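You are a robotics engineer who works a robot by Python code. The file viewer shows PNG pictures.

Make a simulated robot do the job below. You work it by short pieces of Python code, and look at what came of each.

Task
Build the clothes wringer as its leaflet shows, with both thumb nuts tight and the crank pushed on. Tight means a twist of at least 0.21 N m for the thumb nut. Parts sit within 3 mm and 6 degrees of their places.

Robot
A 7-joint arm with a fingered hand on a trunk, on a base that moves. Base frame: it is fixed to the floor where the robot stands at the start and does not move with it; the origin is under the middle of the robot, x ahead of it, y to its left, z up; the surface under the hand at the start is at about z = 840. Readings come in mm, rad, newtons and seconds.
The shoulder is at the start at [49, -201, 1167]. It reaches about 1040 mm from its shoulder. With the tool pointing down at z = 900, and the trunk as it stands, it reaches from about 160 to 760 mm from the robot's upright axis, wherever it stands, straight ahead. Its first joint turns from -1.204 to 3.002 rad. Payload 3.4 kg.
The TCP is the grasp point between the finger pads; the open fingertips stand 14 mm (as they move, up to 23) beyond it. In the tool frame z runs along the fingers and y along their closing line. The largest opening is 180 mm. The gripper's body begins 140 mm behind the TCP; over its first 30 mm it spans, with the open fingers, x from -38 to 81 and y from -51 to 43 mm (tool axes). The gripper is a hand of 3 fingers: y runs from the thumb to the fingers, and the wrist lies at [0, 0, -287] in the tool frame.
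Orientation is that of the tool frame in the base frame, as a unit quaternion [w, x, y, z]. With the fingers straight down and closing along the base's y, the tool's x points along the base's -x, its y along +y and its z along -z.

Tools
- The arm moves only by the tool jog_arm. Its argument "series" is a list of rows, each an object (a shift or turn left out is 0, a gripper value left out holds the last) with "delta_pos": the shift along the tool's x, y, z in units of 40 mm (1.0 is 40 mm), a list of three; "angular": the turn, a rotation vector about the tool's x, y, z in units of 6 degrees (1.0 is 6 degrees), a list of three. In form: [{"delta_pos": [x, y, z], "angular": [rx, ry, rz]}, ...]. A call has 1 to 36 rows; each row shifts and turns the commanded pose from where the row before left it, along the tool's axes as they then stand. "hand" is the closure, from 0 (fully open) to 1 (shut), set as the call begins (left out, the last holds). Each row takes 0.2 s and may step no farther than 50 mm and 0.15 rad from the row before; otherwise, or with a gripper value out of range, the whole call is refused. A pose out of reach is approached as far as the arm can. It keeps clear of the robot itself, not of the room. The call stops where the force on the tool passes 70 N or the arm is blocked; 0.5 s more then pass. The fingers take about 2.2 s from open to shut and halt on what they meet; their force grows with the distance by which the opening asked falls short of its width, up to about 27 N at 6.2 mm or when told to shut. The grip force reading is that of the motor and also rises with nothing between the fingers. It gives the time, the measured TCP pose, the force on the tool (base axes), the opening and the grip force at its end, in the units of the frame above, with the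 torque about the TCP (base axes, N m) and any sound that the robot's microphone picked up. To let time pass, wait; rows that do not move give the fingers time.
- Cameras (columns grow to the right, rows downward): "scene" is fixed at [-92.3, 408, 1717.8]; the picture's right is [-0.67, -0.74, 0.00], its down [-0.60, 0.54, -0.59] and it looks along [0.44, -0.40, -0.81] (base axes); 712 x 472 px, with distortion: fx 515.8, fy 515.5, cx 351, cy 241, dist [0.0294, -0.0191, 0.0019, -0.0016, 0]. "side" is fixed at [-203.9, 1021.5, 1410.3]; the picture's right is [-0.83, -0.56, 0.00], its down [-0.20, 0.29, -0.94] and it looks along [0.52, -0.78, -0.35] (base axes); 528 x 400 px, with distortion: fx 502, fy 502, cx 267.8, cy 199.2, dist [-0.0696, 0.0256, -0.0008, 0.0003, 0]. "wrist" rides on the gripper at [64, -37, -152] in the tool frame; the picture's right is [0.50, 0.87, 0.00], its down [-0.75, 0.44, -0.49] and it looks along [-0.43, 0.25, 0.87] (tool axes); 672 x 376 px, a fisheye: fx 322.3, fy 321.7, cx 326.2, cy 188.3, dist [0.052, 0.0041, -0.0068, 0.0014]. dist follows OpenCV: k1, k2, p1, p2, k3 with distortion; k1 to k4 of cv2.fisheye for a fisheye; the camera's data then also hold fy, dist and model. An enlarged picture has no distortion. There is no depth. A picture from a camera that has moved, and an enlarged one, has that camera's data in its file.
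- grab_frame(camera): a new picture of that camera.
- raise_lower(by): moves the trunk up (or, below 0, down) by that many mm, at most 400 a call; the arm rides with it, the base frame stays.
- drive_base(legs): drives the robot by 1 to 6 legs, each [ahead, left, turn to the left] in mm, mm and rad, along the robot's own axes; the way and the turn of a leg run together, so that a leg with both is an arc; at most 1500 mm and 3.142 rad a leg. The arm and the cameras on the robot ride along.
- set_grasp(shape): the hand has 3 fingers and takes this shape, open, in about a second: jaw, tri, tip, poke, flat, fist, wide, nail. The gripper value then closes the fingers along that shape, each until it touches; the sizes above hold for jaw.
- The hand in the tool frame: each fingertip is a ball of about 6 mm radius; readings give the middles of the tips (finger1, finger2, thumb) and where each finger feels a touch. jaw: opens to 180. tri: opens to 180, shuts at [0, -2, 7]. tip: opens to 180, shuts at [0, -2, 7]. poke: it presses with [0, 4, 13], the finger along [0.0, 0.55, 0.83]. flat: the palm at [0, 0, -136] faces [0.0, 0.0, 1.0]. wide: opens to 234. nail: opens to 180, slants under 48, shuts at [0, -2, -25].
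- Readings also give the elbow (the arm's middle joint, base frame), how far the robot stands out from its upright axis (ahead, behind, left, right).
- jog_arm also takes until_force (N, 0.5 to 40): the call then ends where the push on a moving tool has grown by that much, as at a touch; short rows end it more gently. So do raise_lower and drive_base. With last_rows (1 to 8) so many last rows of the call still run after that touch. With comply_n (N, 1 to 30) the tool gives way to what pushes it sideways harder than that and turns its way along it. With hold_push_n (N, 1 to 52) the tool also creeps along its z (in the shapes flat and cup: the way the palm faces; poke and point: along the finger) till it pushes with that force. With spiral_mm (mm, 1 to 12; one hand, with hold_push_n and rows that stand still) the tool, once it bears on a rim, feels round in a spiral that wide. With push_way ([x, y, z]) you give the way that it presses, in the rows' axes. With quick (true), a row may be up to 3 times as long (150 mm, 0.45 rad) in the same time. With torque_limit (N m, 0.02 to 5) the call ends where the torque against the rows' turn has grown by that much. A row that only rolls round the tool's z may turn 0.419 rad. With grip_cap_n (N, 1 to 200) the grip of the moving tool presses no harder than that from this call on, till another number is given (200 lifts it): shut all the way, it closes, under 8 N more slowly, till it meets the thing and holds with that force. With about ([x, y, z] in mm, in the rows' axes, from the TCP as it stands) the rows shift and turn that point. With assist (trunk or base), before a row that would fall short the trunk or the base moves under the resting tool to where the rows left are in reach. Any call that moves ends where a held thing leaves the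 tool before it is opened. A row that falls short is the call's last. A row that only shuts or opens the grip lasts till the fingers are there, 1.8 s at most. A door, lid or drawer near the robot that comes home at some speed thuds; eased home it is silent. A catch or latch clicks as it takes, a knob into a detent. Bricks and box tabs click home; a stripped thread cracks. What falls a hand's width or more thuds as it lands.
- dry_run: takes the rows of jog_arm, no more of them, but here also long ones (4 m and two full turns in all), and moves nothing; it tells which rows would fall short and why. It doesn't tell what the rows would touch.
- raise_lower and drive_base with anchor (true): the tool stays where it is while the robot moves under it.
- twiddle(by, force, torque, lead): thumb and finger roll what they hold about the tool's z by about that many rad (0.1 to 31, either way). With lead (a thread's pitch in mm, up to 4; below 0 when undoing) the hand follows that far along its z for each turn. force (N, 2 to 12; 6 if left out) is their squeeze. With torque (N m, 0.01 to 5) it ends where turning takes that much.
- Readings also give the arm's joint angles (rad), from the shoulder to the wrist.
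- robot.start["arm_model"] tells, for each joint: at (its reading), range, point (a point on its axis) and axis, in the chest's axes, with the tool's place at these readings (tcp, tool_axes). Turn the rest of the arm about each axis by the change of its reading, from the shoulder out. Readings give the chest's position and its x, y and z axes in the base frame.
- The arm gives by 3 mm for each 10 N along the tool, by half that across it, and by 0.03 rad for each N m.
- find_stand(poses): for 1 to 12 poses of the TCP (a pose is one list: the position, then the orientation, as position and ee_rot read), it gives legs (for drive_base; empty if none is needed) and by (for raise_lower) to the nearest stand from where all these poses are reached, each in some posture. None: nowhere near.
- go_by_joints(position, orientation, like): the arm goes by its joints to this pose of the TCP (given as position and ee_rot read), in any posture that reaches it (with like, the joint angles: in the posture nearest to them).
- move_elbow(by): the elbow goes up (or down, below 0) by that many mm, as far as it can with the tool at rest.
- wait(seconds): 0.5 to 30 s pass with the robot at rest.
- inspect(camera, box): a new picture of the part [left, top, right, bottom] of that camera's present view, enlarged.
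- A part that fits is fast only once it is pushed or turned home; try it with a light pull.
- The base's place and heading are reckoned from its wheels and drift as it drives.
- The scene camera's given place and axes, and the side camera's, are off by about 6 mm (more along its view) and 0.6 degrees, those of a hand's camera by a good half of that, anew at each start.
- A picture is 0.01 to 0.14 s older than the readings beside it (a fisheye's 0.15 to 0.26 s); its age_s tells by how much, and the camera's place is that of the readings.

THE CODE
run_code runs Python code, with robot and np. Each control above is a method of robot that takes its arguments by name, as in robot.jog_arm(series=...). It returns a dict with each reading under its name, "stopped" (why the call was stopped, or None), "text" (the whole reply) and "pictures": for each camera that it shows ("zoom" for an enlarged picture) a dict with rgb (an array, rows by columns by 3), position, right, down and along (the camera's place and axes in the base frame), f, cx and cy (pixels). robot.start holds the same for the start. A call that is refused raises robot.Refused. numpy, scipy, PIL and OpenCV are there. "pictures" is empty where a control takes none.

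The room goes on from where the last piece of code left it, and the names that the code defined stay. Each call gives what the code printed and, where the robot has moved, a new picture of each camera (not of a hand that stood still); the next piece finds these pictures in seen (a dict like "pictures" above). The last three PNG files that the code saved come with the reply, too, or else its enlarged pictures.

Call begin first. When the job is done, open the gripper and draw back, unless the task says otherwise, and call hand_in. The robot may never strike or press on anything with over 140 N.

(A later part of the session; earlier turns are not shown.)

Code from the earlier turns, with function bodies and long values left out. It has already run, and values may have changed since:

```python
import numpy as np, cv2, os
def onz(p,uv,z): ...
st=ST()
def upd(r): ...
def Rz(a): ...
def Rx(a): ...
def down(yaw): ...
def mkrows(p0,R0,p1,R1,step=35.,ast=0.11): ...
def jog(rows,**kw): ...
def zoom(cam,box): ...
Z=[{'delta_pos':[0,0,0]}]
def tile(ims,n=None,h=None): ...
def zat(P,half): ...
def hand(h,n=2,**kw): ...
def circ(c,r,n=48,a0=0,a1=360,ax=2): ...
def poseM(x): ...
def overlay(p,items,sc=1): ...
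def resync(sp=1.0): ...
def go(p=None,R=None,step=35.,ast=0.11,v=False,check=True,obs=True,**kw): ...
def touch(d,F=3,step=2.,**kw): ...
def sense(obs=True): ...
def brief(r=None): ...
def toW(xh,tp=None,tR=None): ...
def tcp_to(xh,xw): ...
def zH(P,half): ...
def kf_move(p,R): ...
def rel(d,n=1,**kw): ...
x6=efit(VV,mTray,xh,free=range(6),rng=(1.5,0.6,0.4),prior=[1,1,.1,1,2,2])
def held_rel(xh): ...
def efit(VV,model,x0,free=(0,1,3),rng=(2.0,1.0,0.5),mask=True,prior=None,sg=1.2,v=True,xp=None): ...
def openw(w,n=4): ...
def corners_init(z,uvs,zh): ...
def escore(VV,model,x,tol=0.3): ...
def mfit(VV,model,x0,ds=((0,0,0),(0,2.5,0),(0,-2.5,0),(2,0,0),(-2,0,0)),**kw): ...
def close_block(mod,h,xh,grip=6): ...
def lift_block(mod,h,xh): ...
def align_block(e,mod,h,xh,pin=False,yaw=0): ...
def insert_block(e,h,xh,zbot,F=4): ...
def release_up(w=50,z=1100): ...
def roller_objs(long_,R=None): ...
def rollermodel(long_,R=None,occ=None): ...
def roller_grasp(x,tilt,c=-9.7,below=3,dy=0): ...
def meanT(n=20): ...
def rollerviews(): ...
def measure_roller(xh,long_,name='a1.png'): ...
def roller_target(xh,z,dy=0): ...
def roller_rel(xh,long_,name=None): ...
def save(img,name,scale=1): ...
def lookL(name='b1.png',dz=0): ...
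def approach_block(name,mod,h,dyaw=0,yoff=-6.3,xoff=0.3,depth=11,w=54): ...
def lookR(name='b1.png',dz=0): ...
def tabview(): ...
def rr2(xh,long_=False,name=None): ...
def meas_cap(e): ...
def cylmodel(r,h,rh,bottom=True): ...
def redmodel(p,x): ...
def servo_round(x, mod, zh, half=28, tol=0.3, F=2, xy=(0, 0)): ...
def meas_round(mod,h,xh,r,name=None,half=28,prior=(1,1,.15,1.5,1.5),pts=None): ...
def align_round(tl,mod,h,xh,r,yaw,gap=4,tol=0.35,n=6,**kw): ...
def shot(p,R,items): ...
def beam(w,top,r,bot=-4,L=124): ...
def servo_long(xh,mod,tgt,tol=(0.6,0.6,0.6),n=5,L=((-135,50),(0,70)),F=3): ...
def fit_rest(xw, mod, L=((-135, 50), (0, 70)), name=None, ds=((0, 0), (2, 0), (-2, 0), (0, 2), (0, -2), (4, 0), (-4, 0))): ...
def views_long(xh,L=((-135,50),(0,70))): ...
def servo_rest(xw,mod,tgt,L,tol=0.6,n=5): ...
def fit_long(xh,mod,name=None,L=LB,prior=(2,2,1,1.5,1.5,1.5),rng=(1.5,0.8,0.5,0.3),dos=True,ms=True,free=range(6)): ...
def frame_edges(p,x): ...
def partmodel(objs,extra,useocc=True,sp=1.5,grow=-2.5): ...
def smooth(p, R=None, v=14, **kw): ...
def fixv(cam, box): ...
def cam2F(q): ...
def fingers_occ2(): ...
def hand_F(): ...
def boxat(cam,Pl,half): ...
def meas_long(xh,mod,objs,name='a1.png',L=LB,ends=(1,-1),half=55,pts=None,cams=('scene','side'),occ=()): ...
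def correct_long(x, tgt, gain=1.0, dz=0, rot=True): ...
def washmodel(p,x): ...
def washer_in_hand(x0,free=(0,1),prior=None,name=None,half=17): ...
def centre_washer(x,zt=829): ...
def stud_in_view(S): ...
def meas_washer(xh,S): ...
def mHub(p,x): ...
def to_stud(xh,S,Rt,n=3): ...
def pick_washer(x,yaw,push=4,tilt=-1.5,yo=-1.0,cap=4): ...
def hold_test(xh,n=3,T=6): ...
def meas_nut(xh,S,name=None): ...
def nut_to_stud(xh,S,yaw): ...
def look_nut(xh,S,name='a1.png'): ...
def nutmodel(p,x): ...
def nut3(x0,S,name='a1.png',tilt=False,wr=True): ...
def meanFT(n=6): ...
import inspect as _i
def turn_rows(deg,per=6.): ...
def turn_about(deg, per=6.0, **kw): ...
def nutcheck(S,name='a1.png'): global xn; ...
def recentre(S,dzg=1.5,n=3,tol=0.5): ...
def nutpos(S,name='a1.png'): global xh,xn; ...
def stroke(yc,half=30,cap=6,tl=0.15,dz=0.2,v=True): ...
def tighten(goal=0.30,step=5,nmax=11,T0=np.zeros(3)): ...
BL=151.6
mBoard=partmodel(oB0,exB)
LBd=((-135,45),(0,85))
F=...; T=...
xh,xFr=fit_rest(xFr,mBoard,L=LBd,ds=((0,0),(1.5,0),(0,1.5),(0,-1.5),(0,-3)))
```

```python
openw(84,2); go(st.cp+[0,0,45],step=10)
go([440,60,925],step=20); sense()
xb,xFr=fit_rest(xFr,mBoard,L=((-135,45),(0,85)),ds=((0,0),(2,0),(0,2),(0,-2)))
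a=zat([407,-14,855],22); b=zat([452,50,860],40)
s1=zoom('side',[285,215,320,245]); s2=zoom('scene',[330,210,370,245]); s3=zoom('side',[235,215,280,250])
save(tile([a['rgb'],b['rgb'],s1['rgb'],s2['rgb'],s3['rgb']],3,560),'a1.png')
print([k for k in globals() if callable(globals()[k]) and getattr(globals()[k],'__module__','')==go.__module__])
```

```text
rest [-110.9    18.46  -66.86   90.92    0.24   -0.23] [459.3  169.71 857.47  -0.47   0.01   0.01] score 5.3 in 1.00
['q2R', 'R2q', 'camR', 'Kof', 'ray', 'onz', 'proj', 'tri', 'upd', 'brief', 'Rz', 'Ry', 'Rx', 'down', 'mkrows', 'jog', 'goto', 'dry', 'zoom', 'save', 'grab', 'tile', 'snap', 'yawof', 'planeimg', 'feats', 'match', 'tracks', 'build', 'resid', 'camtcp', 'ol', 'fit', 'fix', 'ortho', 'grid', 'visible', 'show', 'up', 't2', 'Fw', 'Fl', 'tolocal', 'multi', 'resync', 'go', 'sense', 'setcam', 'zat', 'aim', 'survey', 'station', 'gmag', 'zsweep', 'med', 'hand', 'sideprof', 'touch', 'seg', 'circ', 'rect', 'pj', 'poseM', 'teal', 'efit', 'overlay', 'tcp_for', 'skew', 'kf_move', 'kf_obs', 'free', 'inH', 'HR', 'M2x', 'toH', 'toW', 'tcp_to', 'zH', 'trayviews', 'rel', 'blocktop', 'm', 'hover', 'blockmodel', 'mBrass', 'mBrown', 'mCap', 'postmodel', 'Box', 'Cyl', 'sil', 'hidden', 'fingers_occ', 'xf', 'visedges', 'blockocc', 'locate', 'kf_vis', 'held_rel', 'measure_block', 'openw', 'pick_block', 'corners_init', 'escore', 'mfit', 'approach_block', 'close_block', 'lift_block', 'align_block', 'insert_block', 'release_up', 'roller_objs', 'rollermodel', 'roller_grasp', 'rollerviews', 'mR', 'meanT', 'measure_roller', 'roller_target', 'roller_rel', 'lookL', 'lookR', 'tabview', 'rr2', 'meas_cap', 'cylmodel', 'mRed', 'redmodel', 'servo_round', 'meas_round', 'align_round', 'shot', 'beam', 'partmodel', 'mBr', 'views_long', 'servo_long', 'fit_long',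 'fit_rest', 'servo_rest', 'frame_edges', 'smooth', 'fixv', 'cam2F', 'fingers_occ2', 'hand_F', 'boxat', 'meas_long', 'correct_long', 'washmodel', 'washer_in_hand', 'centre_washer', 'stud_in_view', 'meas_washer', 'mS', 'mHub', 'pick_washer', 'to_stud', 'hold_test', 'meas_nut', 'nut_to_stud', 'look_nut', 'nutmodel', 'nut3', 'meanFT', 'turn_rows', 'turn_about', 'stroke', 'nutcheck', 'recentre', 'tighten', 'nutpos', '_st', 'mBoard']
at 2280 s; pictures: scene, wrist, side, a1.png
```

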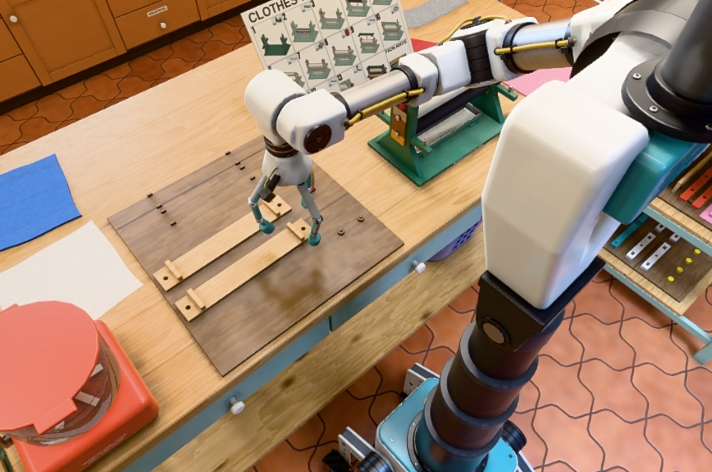

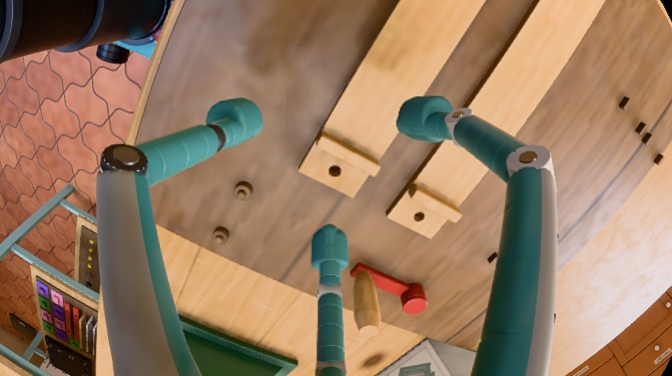

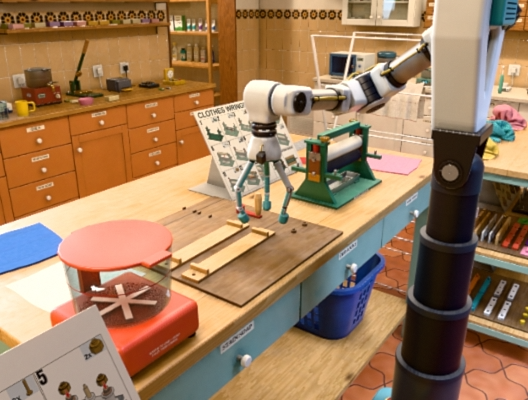

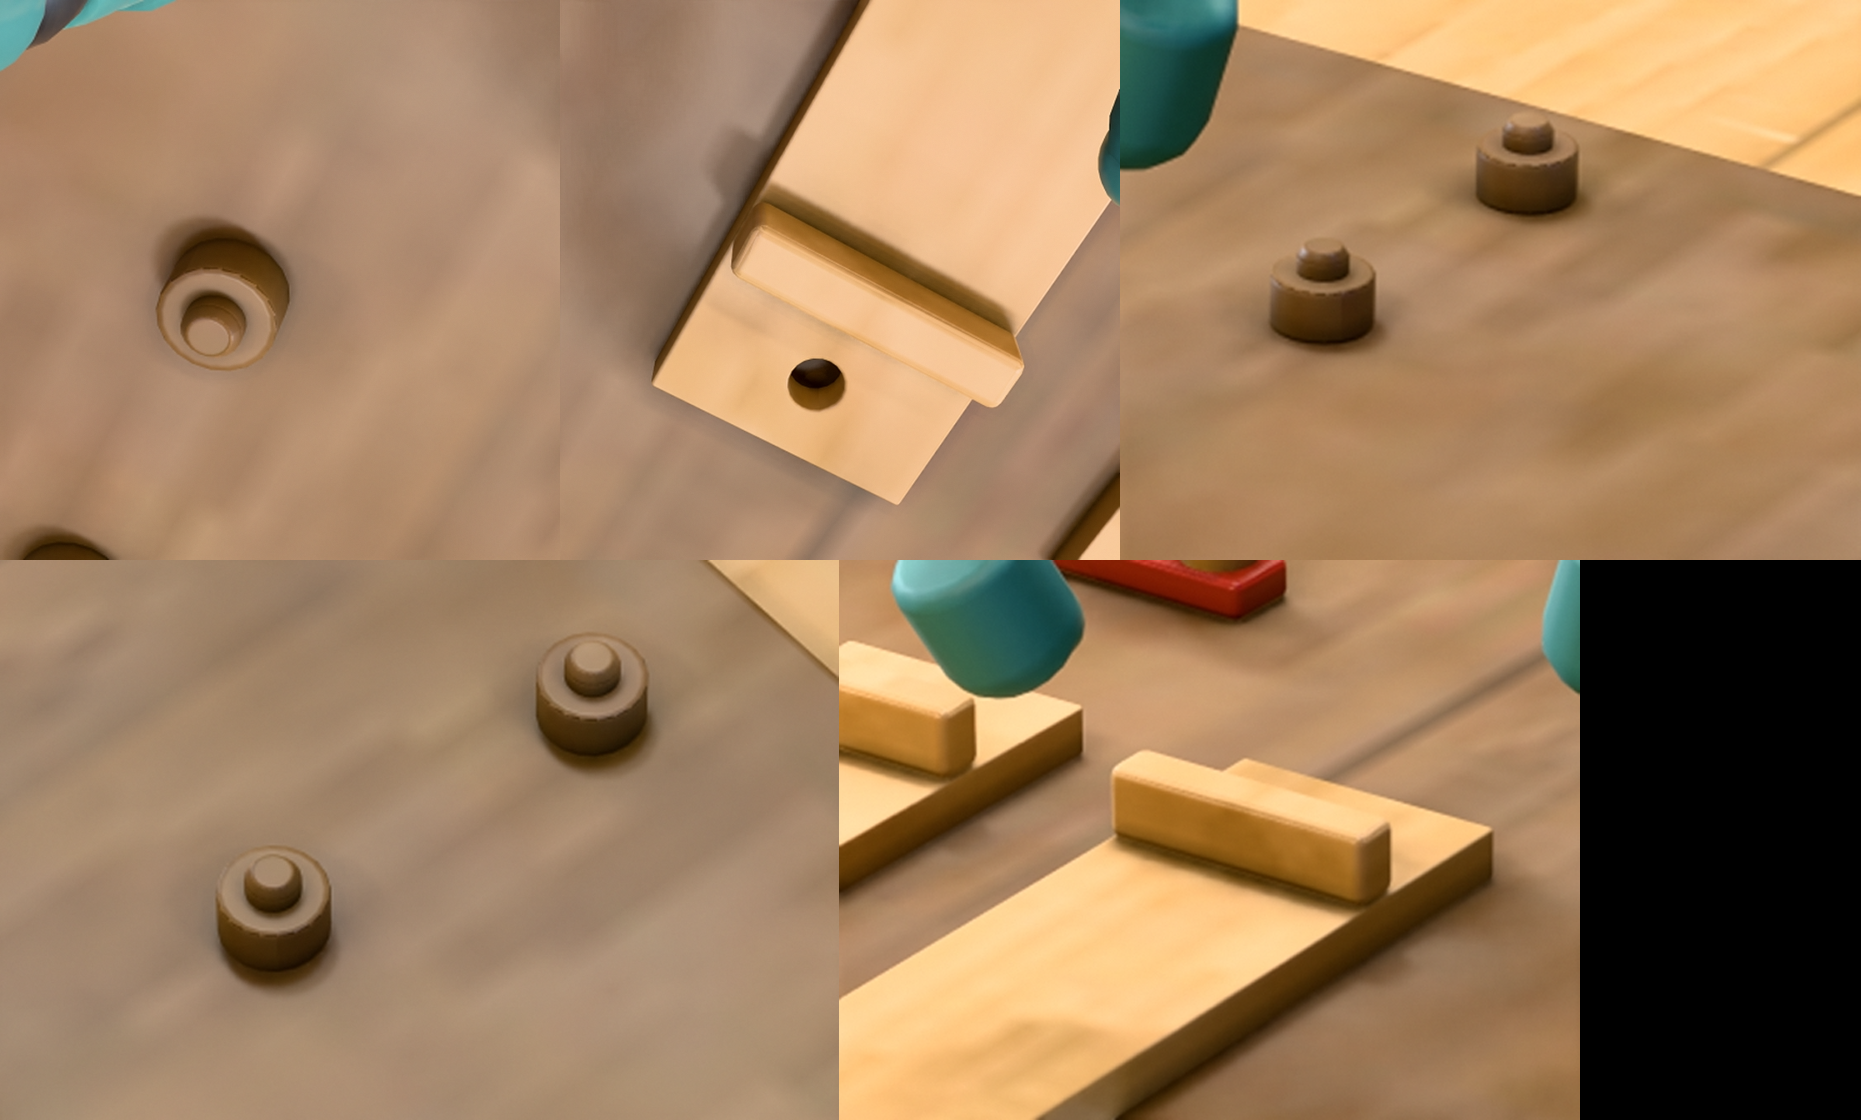

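```python
mSt=np.vstack([circ([0,0,-4.6],7.6,60),circ([0,0,0],2.7,30)])
best=None
for zt in (859.5,860,860.5,861):
    xs=mfit([a],mSt,np.array([406,-15,zt,0,0,0.]),free=(0,1),rng=(2.5,1.2,0.6))
xs=mfit([a],mSt,np.array([406,-15,860.5,0,0,0.]),free=(0,1),rng=(2.5,1.2,0.6)); ST=xs[:3].copy()
ov=overlay(a,[(mSt,xs)])
openw(36,4); t,R=poseM(xFr); rib=t+R@[0,-118.7,0]
go([rib[0],rib[1]+3.6,925],down(-45),step=20); go(R=down(xFr[3])); 
LR=((-125,40),(-40,80))
xh=servo_rest(xFr,mBoard,[0,115.1,-17.0,0],LR,tol=0.7); brief()
r=touch([0,0,-3],2.5,0.8); brief()
if r['stopped']: rel([0,0,0.5])
xh,xFr=fit_rest(xFr,mBoard,L=LR,ds=((0,0),(1.5,0),(0,1.5),(0,-1.5)))
save(tile([ov]+[overlay(q,[(mBoard,xh)]) for q in views_long(xh,LR)],3,600),'a1.png')
```

```text
mfit [401.54 -17.26 859.5    0.     0.     0.  ] score 6.2 in 0.60
mfit [401.53 -16.96 860.     0.     0.     0.  ] score 6.2 in 0.57
mfit [401.57 -16.65 860.5    0.     0.     0.  ] score 6.2 in 0.59
mfit [401.53 -16.39 861.     0.     0.     0.  ] score 6.2 in 0.53
mfit [401.57 -16.65 860.5    0.     0.     0.  ] score 6.2 in 0.59
rest [-20.45 119.94 -18.21   0.15  -0.09  -0.06] [458.84 169.02 857.47  -0.47   0.01   0.01] score 6.6 in 0.99
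rest [ -6.08 117.14 -17.56   0.04  -0.13  -0.08] [459.25 169.87 857.47  -0.58   0.01   0.01] score 6.1 in 0.94
rest [ -2.4  116.07 -16.39   0.15  -0.06  -0.06] [457.68 169.52 857.47  -0.43   0.01   0.01] score 5.5 in 0.99
rest [ -0.26 114.61 -17.06   0.08  -0.09  -0.11] [460.1  169.14 857.47  -0.52   0.01   0.01] score 5.4 in 1.00
t 2293.5 pos [459.2, 54.9, 874.7] cp [458.1   54.37 874.14] yaw -0.6 z [-0.002, 0.002, -1.0] F [0.15, -0.05, -0.17] T [-0.02, 0.03, 0.01] w 36.9 g 0.1 stop  {}
t 2294.6 pos [458.5, 54.4, 872.5] cp [458.1   54.37 871.14] yaw -0.6 z [0.0, 0.002, -1.0] F [0.6, -1.0, 2.1] T [0.02, 0.03, 0.01] w 36.9 g 0.0 stop  {'touch': [[21.1, 12.0, 14.8], [-21.2, 12.8, 14.3], None]}
rest [  0.09 114.32 -15.71   0.02  -0.12  -0.02] [459.21 168.88 857.47  -0.57   0.01   0.01] score 5.4 in 1.00
at 2295 s; pictures: scene, wrist, side, a1.png
```

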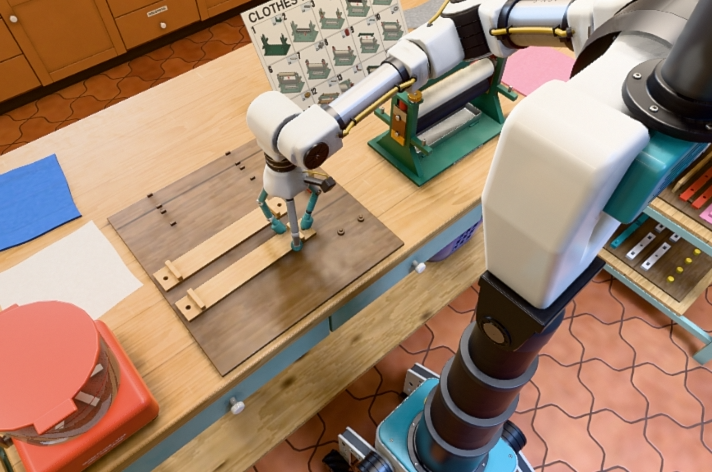

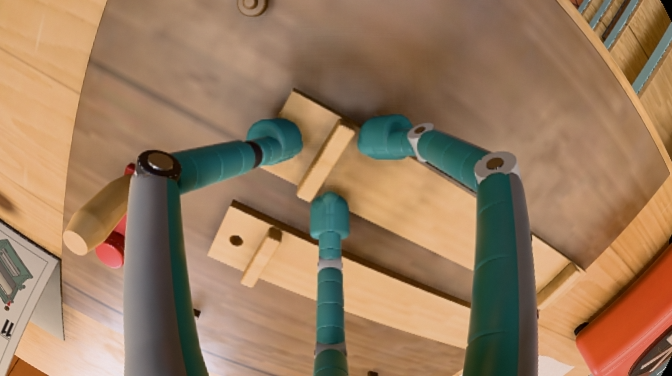

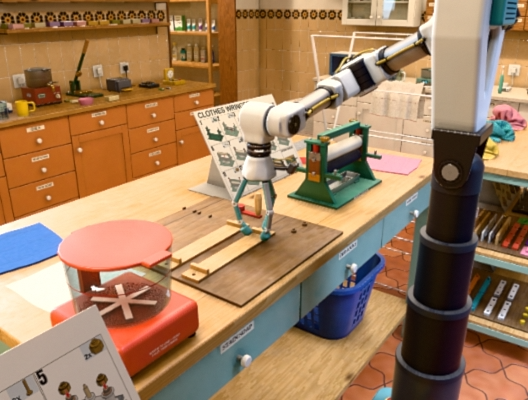

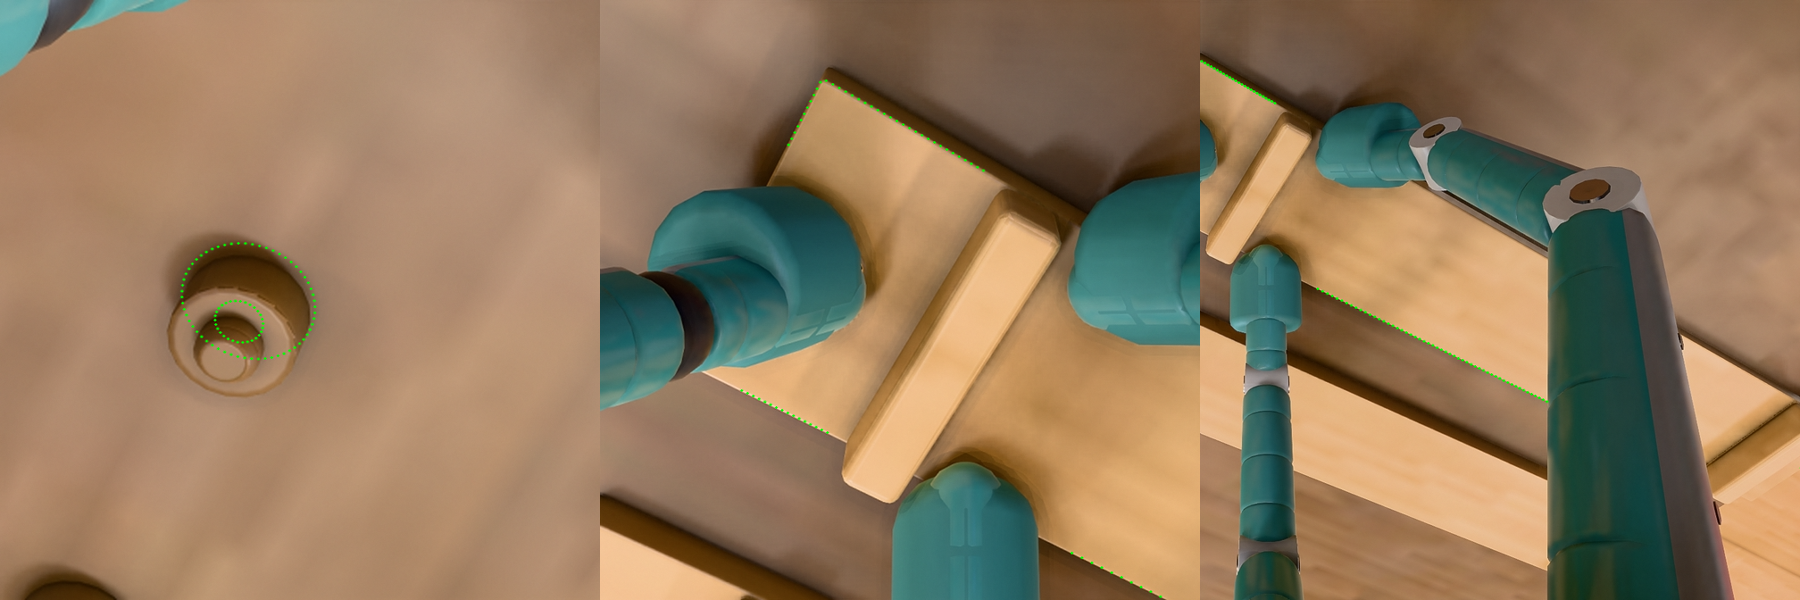

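```python
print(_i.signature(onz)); k=a['rgb'].shape[0]/600
P0=onz(a,(222*k,358*k),860.5); xs=efit([a],mSt,np.r_[P0[:2],860.5,0,0,0],free=(0,1),rng=(0.8,0.5),mask=False); ST=xs[:3].copy(); print(P0,ST)
hand(1,6,grip_cap_n=7); print(st.r['width'],st.r['finger_force'],st.r['fingertips'],st.r.get('touch'),st.r['mean force'])
smooth(st.cp+[0,0,7],v=2); F,T=meanFT(1); print(F,T,st.r['width'],st.r['finger_force'],st.r['fingertips'],st.r.get('touch'))
sense(False); save(tile([overlay(a,[(mSt,xs)]),zH([0,0,-10],40)['rgb'],zoom('side',[235,205,290,250])['rgb']],3,600),'a1.png')
```

```text
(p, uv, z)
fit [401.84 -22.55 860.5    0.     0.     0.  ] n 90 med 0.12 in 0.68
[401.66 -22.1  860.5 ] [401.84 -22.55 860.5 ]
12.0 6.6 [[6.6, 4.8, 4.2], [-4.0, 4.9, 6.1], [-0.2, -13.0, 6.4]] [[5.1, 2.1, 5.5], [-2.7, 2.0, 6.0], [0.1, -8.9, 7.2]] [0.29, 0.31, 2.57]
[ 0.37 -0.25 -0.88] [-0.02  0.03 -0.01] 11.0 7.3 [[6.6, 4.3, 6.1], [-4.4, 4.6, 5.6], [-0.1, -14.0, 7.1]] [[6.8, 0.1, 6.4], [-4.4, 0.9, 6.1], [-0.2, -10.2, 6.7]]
at 2300 s; pictures: scene, wrist, side, a1.png
```

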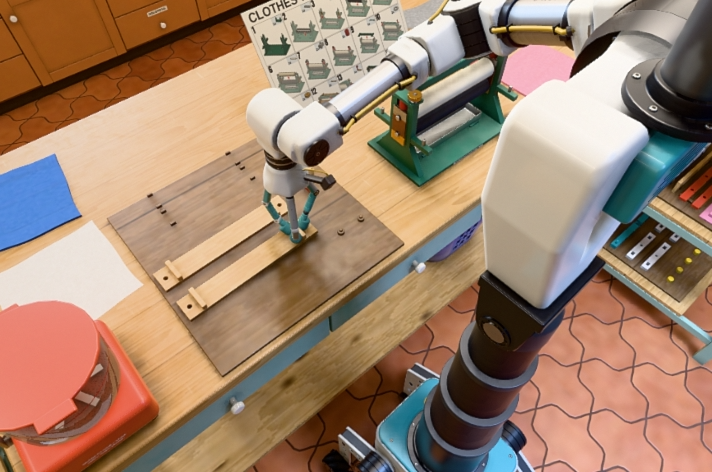

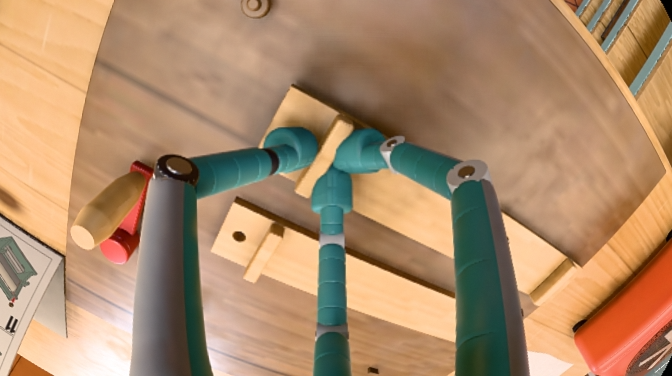

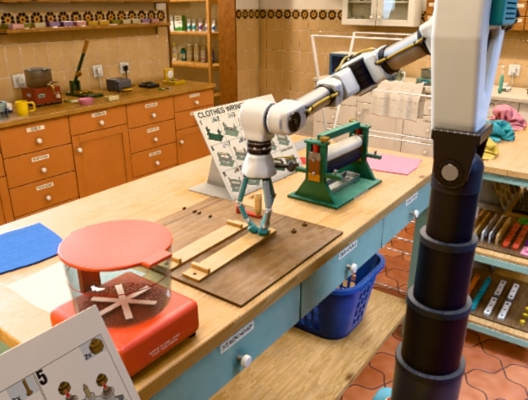

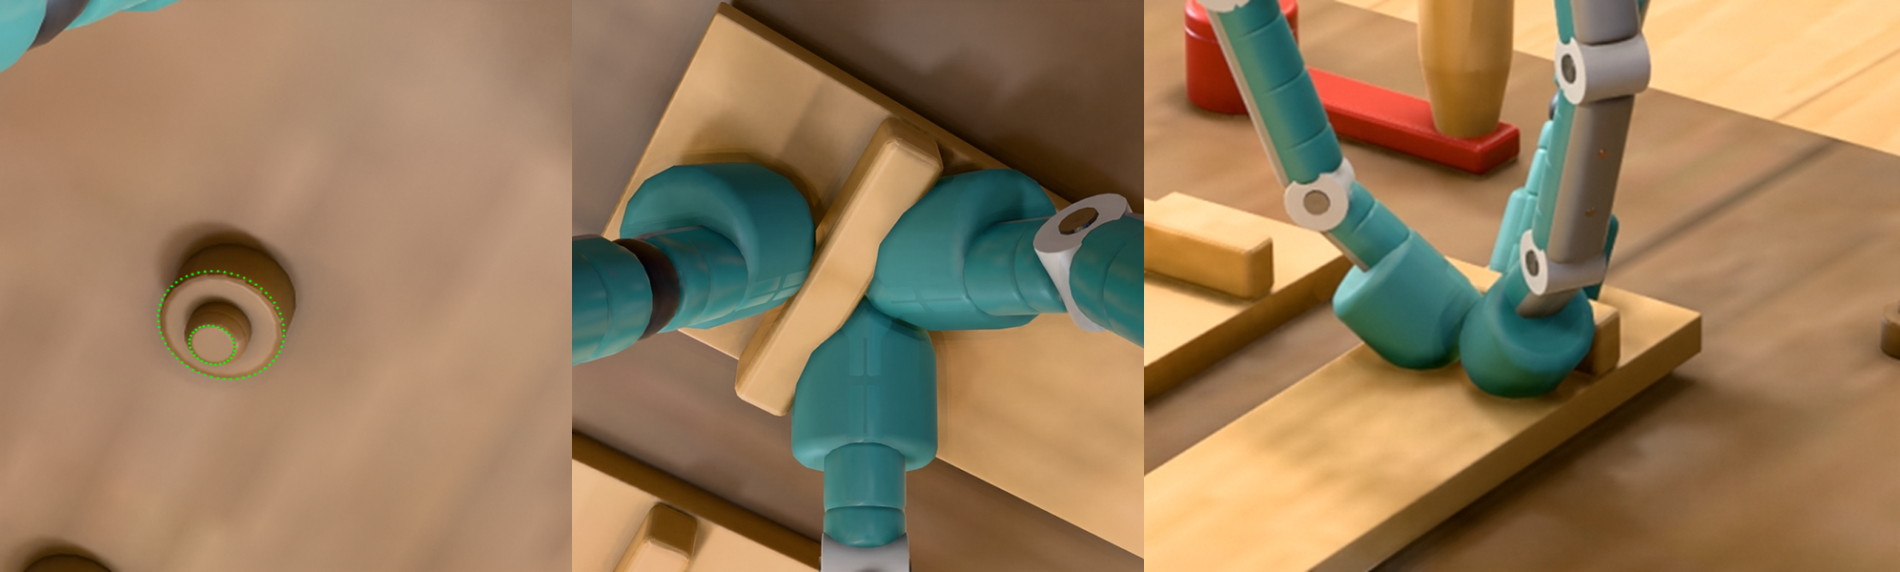

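```python
def trail(xw,p_start,lift0,tgt,lift=19,n=14):
    # rib of the board at xw (at rest) is pinched; st.cp is lift0 above the pinch height
    t,R=poseM(xw); rib=t+R@[0,-118.7,0]; far=t+R@[0,BL,0]; L=118.7+BL; yaw0=xw[3]; z0=st.cp[2]-lift0
    offw=st.cp-rib; offw[2]=0; Rh0=st.cR.copy()
    pitch=-np.degrees(lift/L)
    def pose(rb,yaw):
        D=Rz(yaw)@Rx(pitch)@Rz(-yaw0); return np.r_[(rb+Rz(yaw-yaw0)@offw)[:2],z0+lift],D@Rh0
    p,R1=pose(rib,yaw0); smooth(p,R1,v=4)
    rows=[]; pp,Rp=st.cp.copy(),st.cR.copy(); s_=(1-np.cos(np.pi*np.arange(1,n+1)/n))/2
    for s in s_:
        rb=rib+(np.r_[tgt[:2],rib[2]]-rib)*s; u=far-rb; u/=np.linalg.norm(u); far=rb+u*L; yaw=np.degrees(np.arctan2(-u[0],u[1]))
        p,R1=pose(rb,yaw); rows+=mkrows(pp,Rp,p,R1,step=45,ast=0.14); pp,Rp=p,R1
    r=jog(rows)
    if r['stopped']: resync(); brief(); raise RuntimeError(r['stopped'])
    kf_move(pp,Rp); return yaw
yw=trail(xFr,None,6.0,ST); brief(); print(yw,st.r['fingertips'])
r=touch([0,0,-9],1.5,1); brief(); print(meanFT(1))
sense(False); save(tile([zH([0,0,-10],45)['rgb'],zoom('side',[265,205,330,255])['rgb'],zoom('scene',[305,195,375,255])['rgb']],3,600),'a1.png')
```

```text
t 2304.4 pos [403.1, -19.7, 891.7] cp [402.59 -18.58 891.68] yaw -10.7 z [-0.014, -0.065, -0.998] F [-0.3, 0.2, -0.9] T [0.0, 0.01, 0.01] w 11.3 g 6.6 stop  {'touch': [[6.4, 0.6, 5.8], [-2.6, -0.1, 6.0], [-0.1, -10.6, 7.9]]}
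-10.698304461205561 [[6.6, 4.3, 6.1], [-4.4, 4.6, 5.6], [-0.1, -14.0, 7.1]]
t 2306.5 pos [403.0, -19.2, 883.7] cp [402.59 -18.58 882.68] yaw -10.7 z [-0.014, -0.065, -0.998] F [0.1, 0.6, 0.5] T [0.01, 0.02, -0.01] w 11.4 g 7.4 stop  {'touch': [[6.1, 0.1, 6.0], [-3.4, -1.0, 4.8], [-0.6, -10.9, 6.4]]}
(array([-0.19,  0.26,  1.33]), array([0.  , 0.04, 0.01]))
at 2308 s; pictures: scene, wrist, side, a1.png
```

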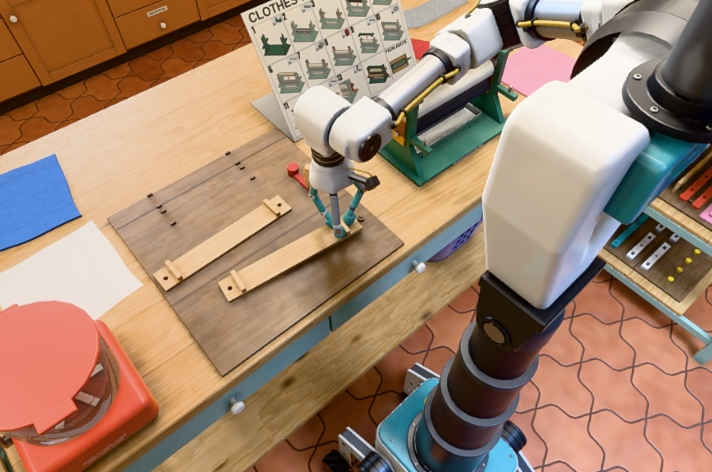

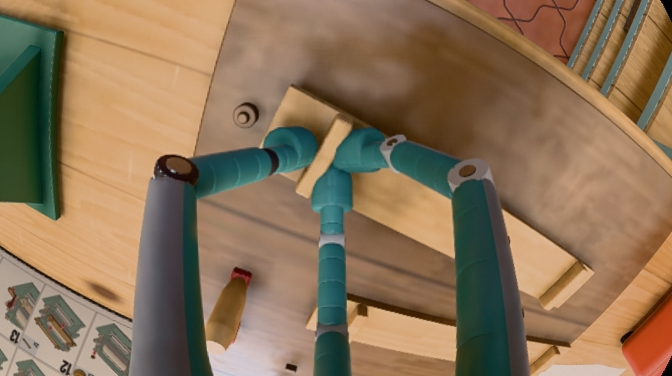

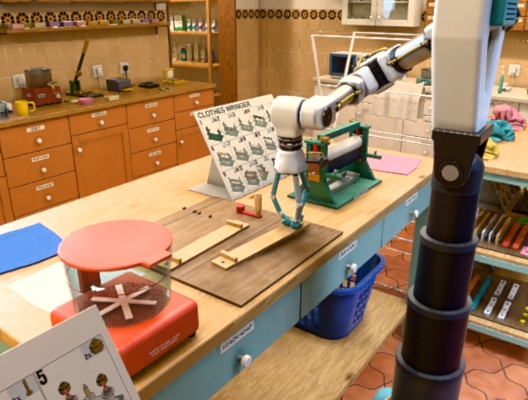

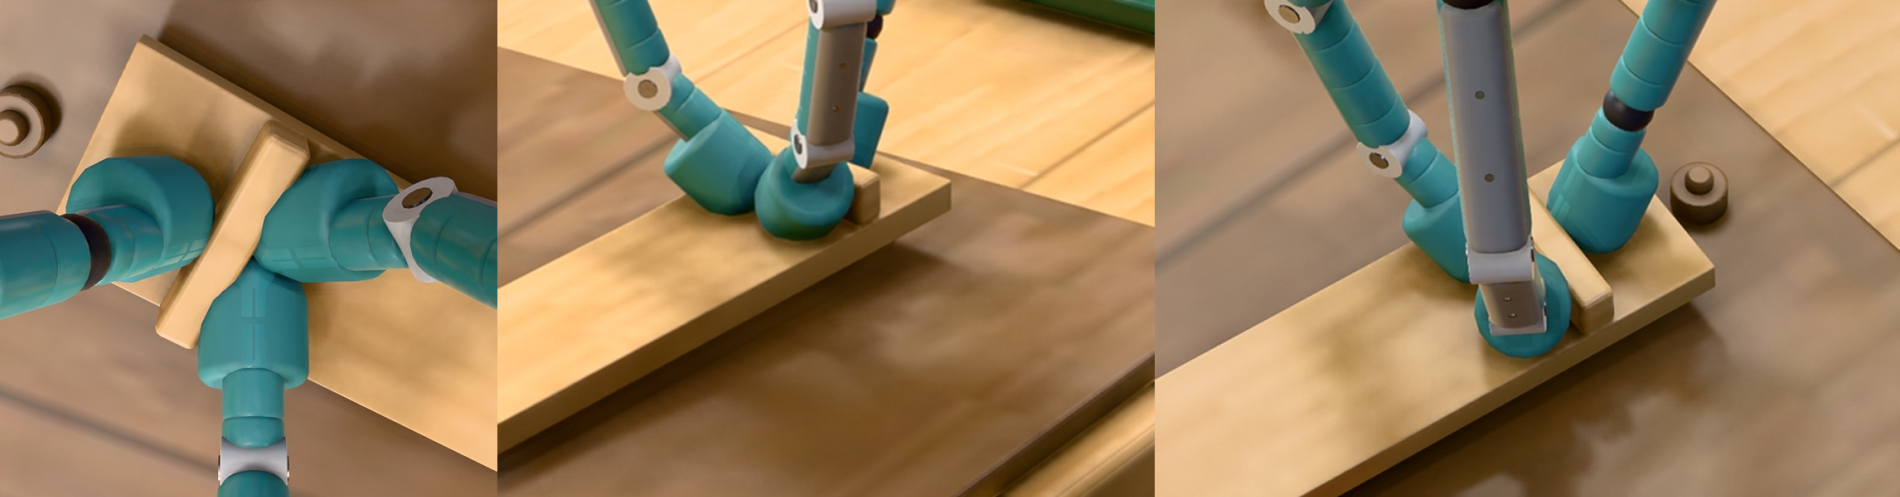

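```python
openw(32,4); resync(); go(st.cp+[0,0,45],step=12)
def propped(yw,h=12.0):
    L=118.7+BL; u=Rz(yw)@[0,1,0]; c=ST+118.7*u; return np.array([c[0],c[1],857.5+h*BL/L,yw,-np.degrees(h/L),0])
xFr=propped(yw); TG=np.array([0,-10.25,-1.3,90,0,0.])
p,R=tcp_to(TG,xFr); openw(86,2)
go([p[0],p[1]-30,935],down(-55),step=20); go([p[0],p[1],935],R,step=20); go(p+[0,0,35],R,step=15)
xh,xw=fit_rest(xFr,mBoard,L=LBd,ds=((0,0),(2,0),(0,2),(0,-2),(-2,0),(4,0),(-4,0)))
x6=fit_long(xh,mBoard,L=LBh,ms=False,prior=(2,2,1,1,.5,.5),name='a1.png'); print(toW(x6))
```

```text
rest [  2.3  -15.08 -35.87  91.23   0.1    0.25] [419.59  90.89 864.4   -9.62  -2.55   0.05] score 5.9 in 1.00
Traceback (most recent call last):
  File "code206", line 8, in <module>
    x6=fit_long(xh,mBoard,L=LBh,ms=False,prior=(2,2,1,1,.5,.5),name='a1.png'); print(toW(x6))
                            ^^^
NameError: name 'LBh' is not defined
at 2318 s; pictures: scene, wrist, side, 3999_zoom.png, 4000_zoom.png
```

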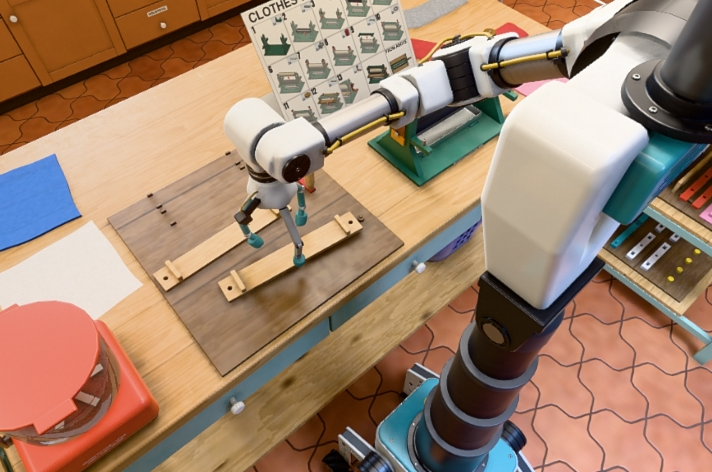

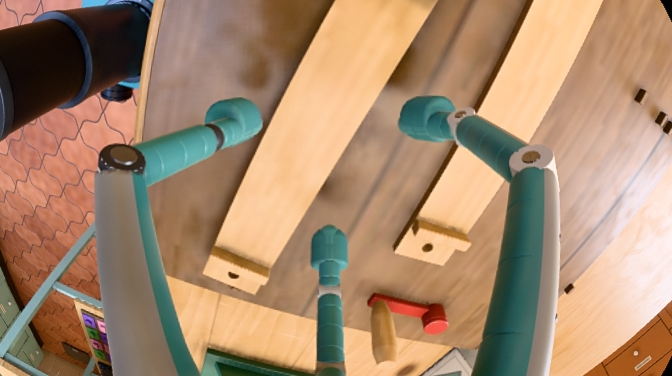

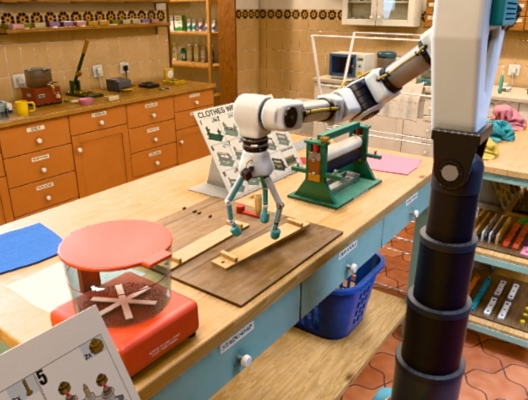

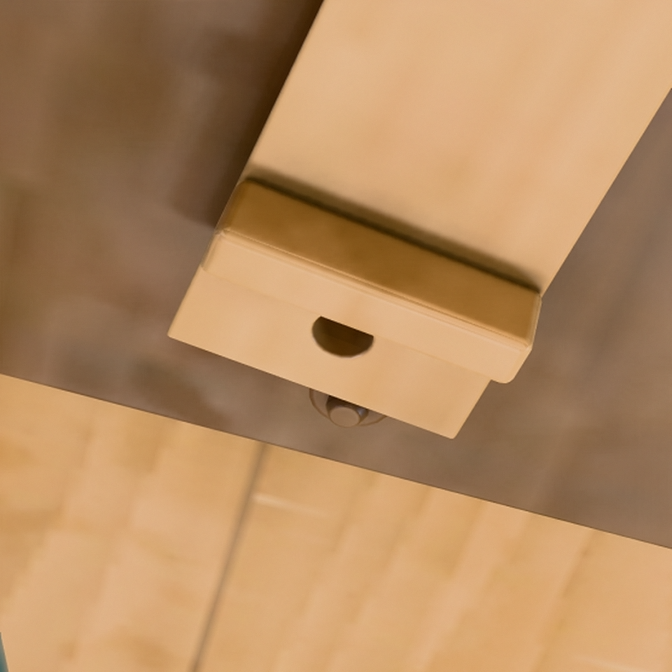

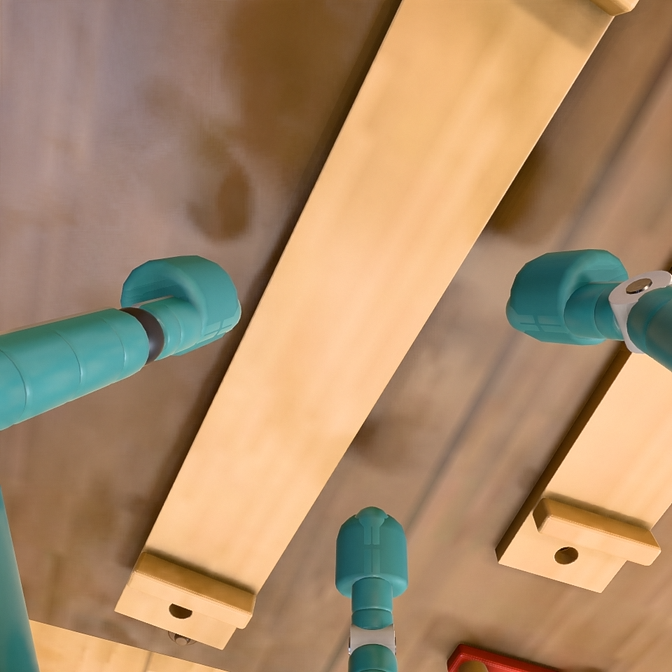

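```python
LBh=((-135,45),(0,85),(110,50))
xFr=xw
xh=servo_rest(xFr,mBoard,[0,-10.25,-1.0,90],LBd,tol=0.7); brief()
xh,xFr=fit_rest(xFr,mBoard,L=LBd,ds=((0,0),(1.5,0),(0,1.5),(0,-1.5)))
upd(robot.jog_arm(series=Z,grip_cap_n=12))
for w_ in (76,72,68,64.5,61):
    openw(w_,3); print(w_,st.r['width'],st.r['finger_force'],st.r['fingertips'],st.r.get('touch'),st.r['mean force'])
xh,xFr=fit_rest(xFr,mBoard,L=LBd,name='a1.png',ds=((0,0),(1.5,0),(0,1.5),(0,-1.5),(0,-3)))
```

```text
rest [  0.53 -10.24  -1.93  90.21  -0.02   0.24] [419.6   89.53 864.46  -9.6   -2.55   0.05] score 5.7 in 0.97
t 2321.4 pos [430.6, 87.5, 866.5] cp [429.16  89.29 865.89] yaw -99.8 z [-0.004, -0.045, -0.999] F [0.14, 0.19, 0.08] T [-0.02, 0.02, 0.01] w 85.1 g 0.1 stop  {}
rest [  0.45 -10.26  -1.93  90.22  -0.01   0.24] [419.58  89.56 864.46  -9.59  -2.55   0.05] score 5.7 in 0.97
76 75.0 0.0 [[37.8, 21.6, 8.3], [-38.1, 21.8, 8.5], [0.1, -44.4, 6.9]] None [-0.05, 0.06, 0.18]
72 72.9 0.1 [[39.3, 22.5, 8.1], [-37.1, 21.5, 7.6], [-0.1, -41.9, 7.3]] [[42.4, 19.4, 15.5], None, None] [0.08, 0.02, -0.01]
68 68.3 1.3 [[36.5, 20.0, 6.4], [-33.7, 19.9, 7.6], [-0.4, -41.5, 8.0]] [[35.9, 13.9, 7.3], [-34.3, 14.2, 7.2], [0.1, -36.0, 7.1]] [-0.11, 0.08, 0.36]
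64.5 64.1 9.3 [[31.1, 18.1, 6.3], [-29.8, 18.9, 7.0], [-0.3, -40.0, 7.7]] [[31.2, 13.7, 6.3], [-31.2, 14.4, 7.0], [0.0, -36.1, 6.9]] [0.01, -0.05, 0.26]
61 59.8 5.0 [[22.1, 18.2, 5.0], [-21.3, 18.2, 5.2], [0.7, -39.5, 5.5]] [[22.2, 14.4, 4.9], [-20.5, 13.8, 4.8], [0.0, -36.0, 6.4]] [0.05, -0.17, -0.4]
rest [  0.34 -11.3   -1.79  90.    -0.     0.24] [418.64  89.89 864.44  -9.81  -2.55   0.04] score 5.4 in 0.96
at 2329 s; pictures: scene, wrist, side, a1.png
```

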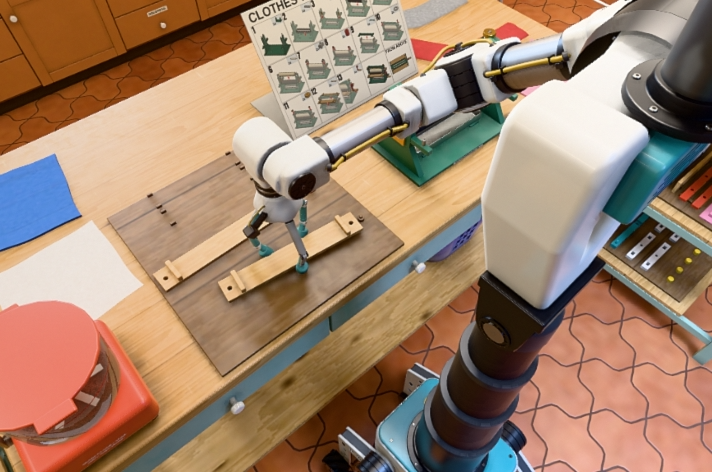

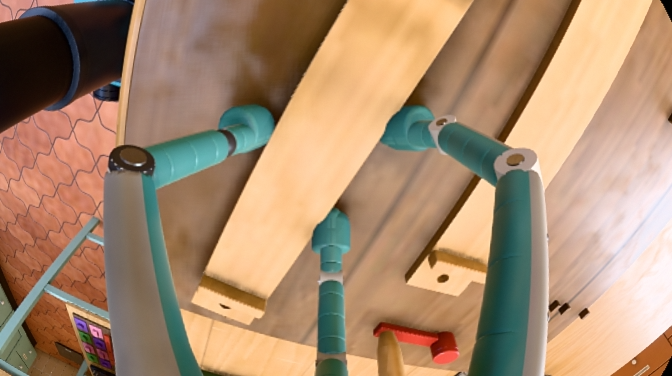

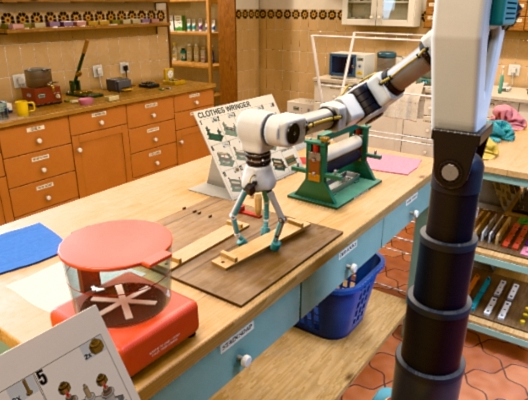

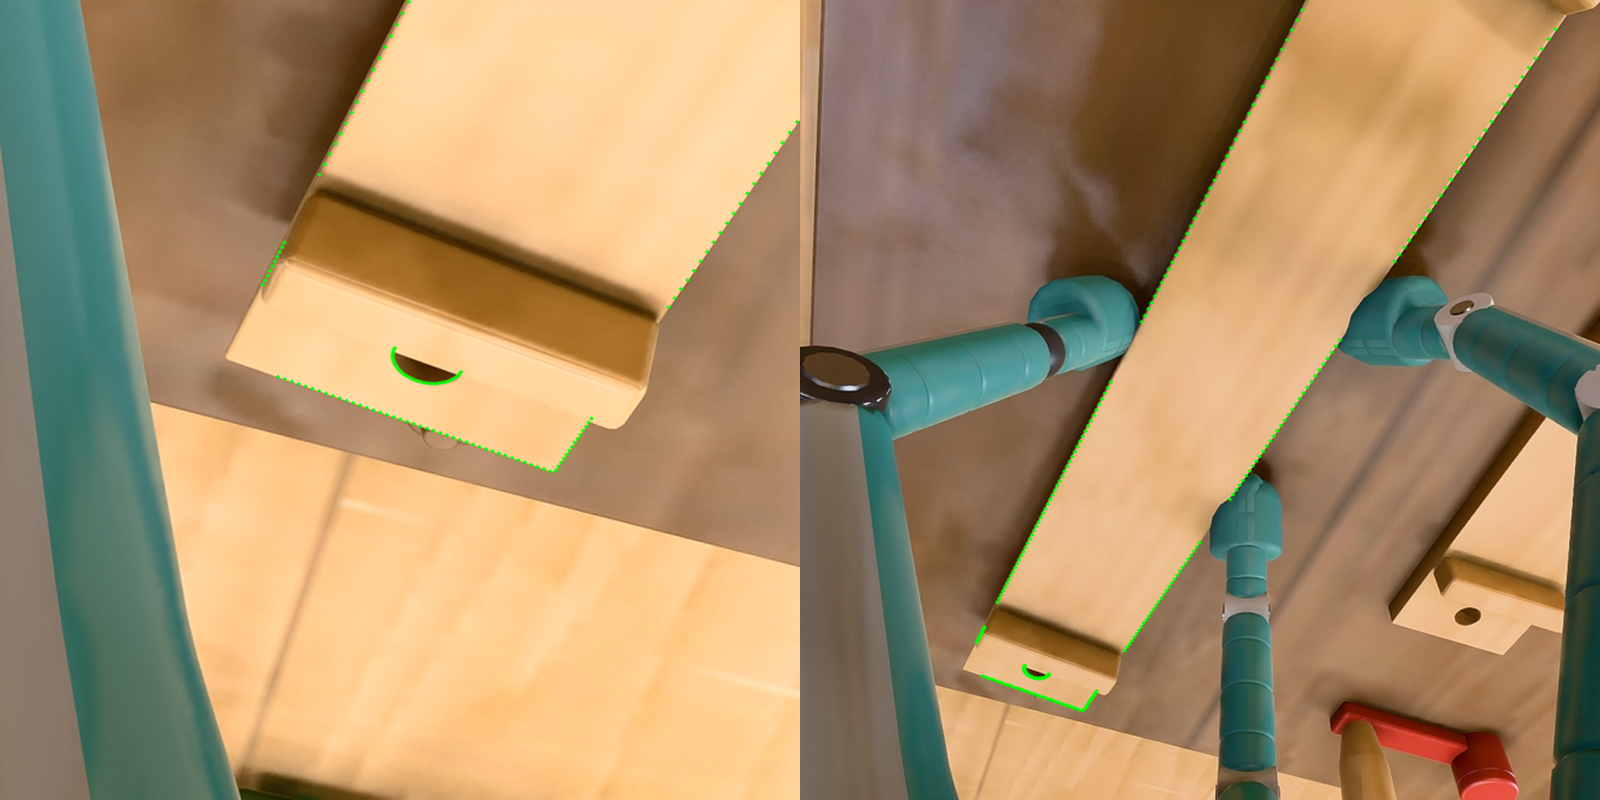

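```python
def grip(): print(st.r['clock'],st.r['width'],st.r['finger_force'],st.r['fingertips'],st.r.get('touch'),st.r.get('mean force'))
meanFT(1); grip()
hand(1,3,grip_cap_n=7); grip()
for i in range(3): meanFT(2); grip()
xh,xFr=fit_rest(xFr,mBoard,L=LBd,ds=((0,0),(1.5,0),(0,1.5),(0,-1.5),(0,-3),(0,-6)))
```

```text
2329.4 60.0 4.0 [[24.0, 17.3, 4.4], [-21.8, 17.1, 5.0], [0.2, -41.2, 6.8]] [[22.9, 13.6, 4.9], [-21.9, 12.9, 5.7], [0.0, -37.4, 7.0]] [-0.19, 0.39, 0.17]
2330.2 62.2 7.0 [[29.2, 17.4, 6.7], [-27.5, 17.1, 5.6], [0.2, -41.2, 6.8]] [[28.9, 13.2, 6.0], [-27.8, 13.6, 6.1], [0.2, -37.2, 7.0]] [-0.2, 0.14, 0.1]
2331.2 62.0 6.6 [[29.2, 17.4, 6.7], [-27.5, 17.1, 5.6], [0.2, -41.2, 6.8]] [[29.2, 13.4, 5.5], [-26.9, 12.8, 5.6], [0.5, -37.0, 7.3]] [0.15, 0.52, 0.05]
2332.3 62.0 7.0 [[29.2, 17.4, 6.7], [-27.5, 17.1, 5.6], [0.2, -41.2, 6.8]] [[29.4, 13.0, 6.2], [-26.9, 13.3, 5.4], [0.1, -37.0, 6.6]] [-0.08, 0.11, 0.34]
2333.3 62.0 7.3 [[29.2, 17.4, 6.7], [-27.5, 17.1, 5.6], [0.2, -41.2, 6.8]] [[29.1, 13.2, 6.2], [-27.4, 14.1, 5.9], [-0.2, -37.5, 7.8]] [0.13, 0.4, 0.71]
rest [  0.41 -11.7   -2.14  90.47  -0.01   0.23] [418.22  89.94 864.44  -9.33  -2.55   0.06] score 5.4 in 0.91
at 2334 s; pictures: scene, wrist, side, 4034_zoom.png, 4035_zoom.png
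```

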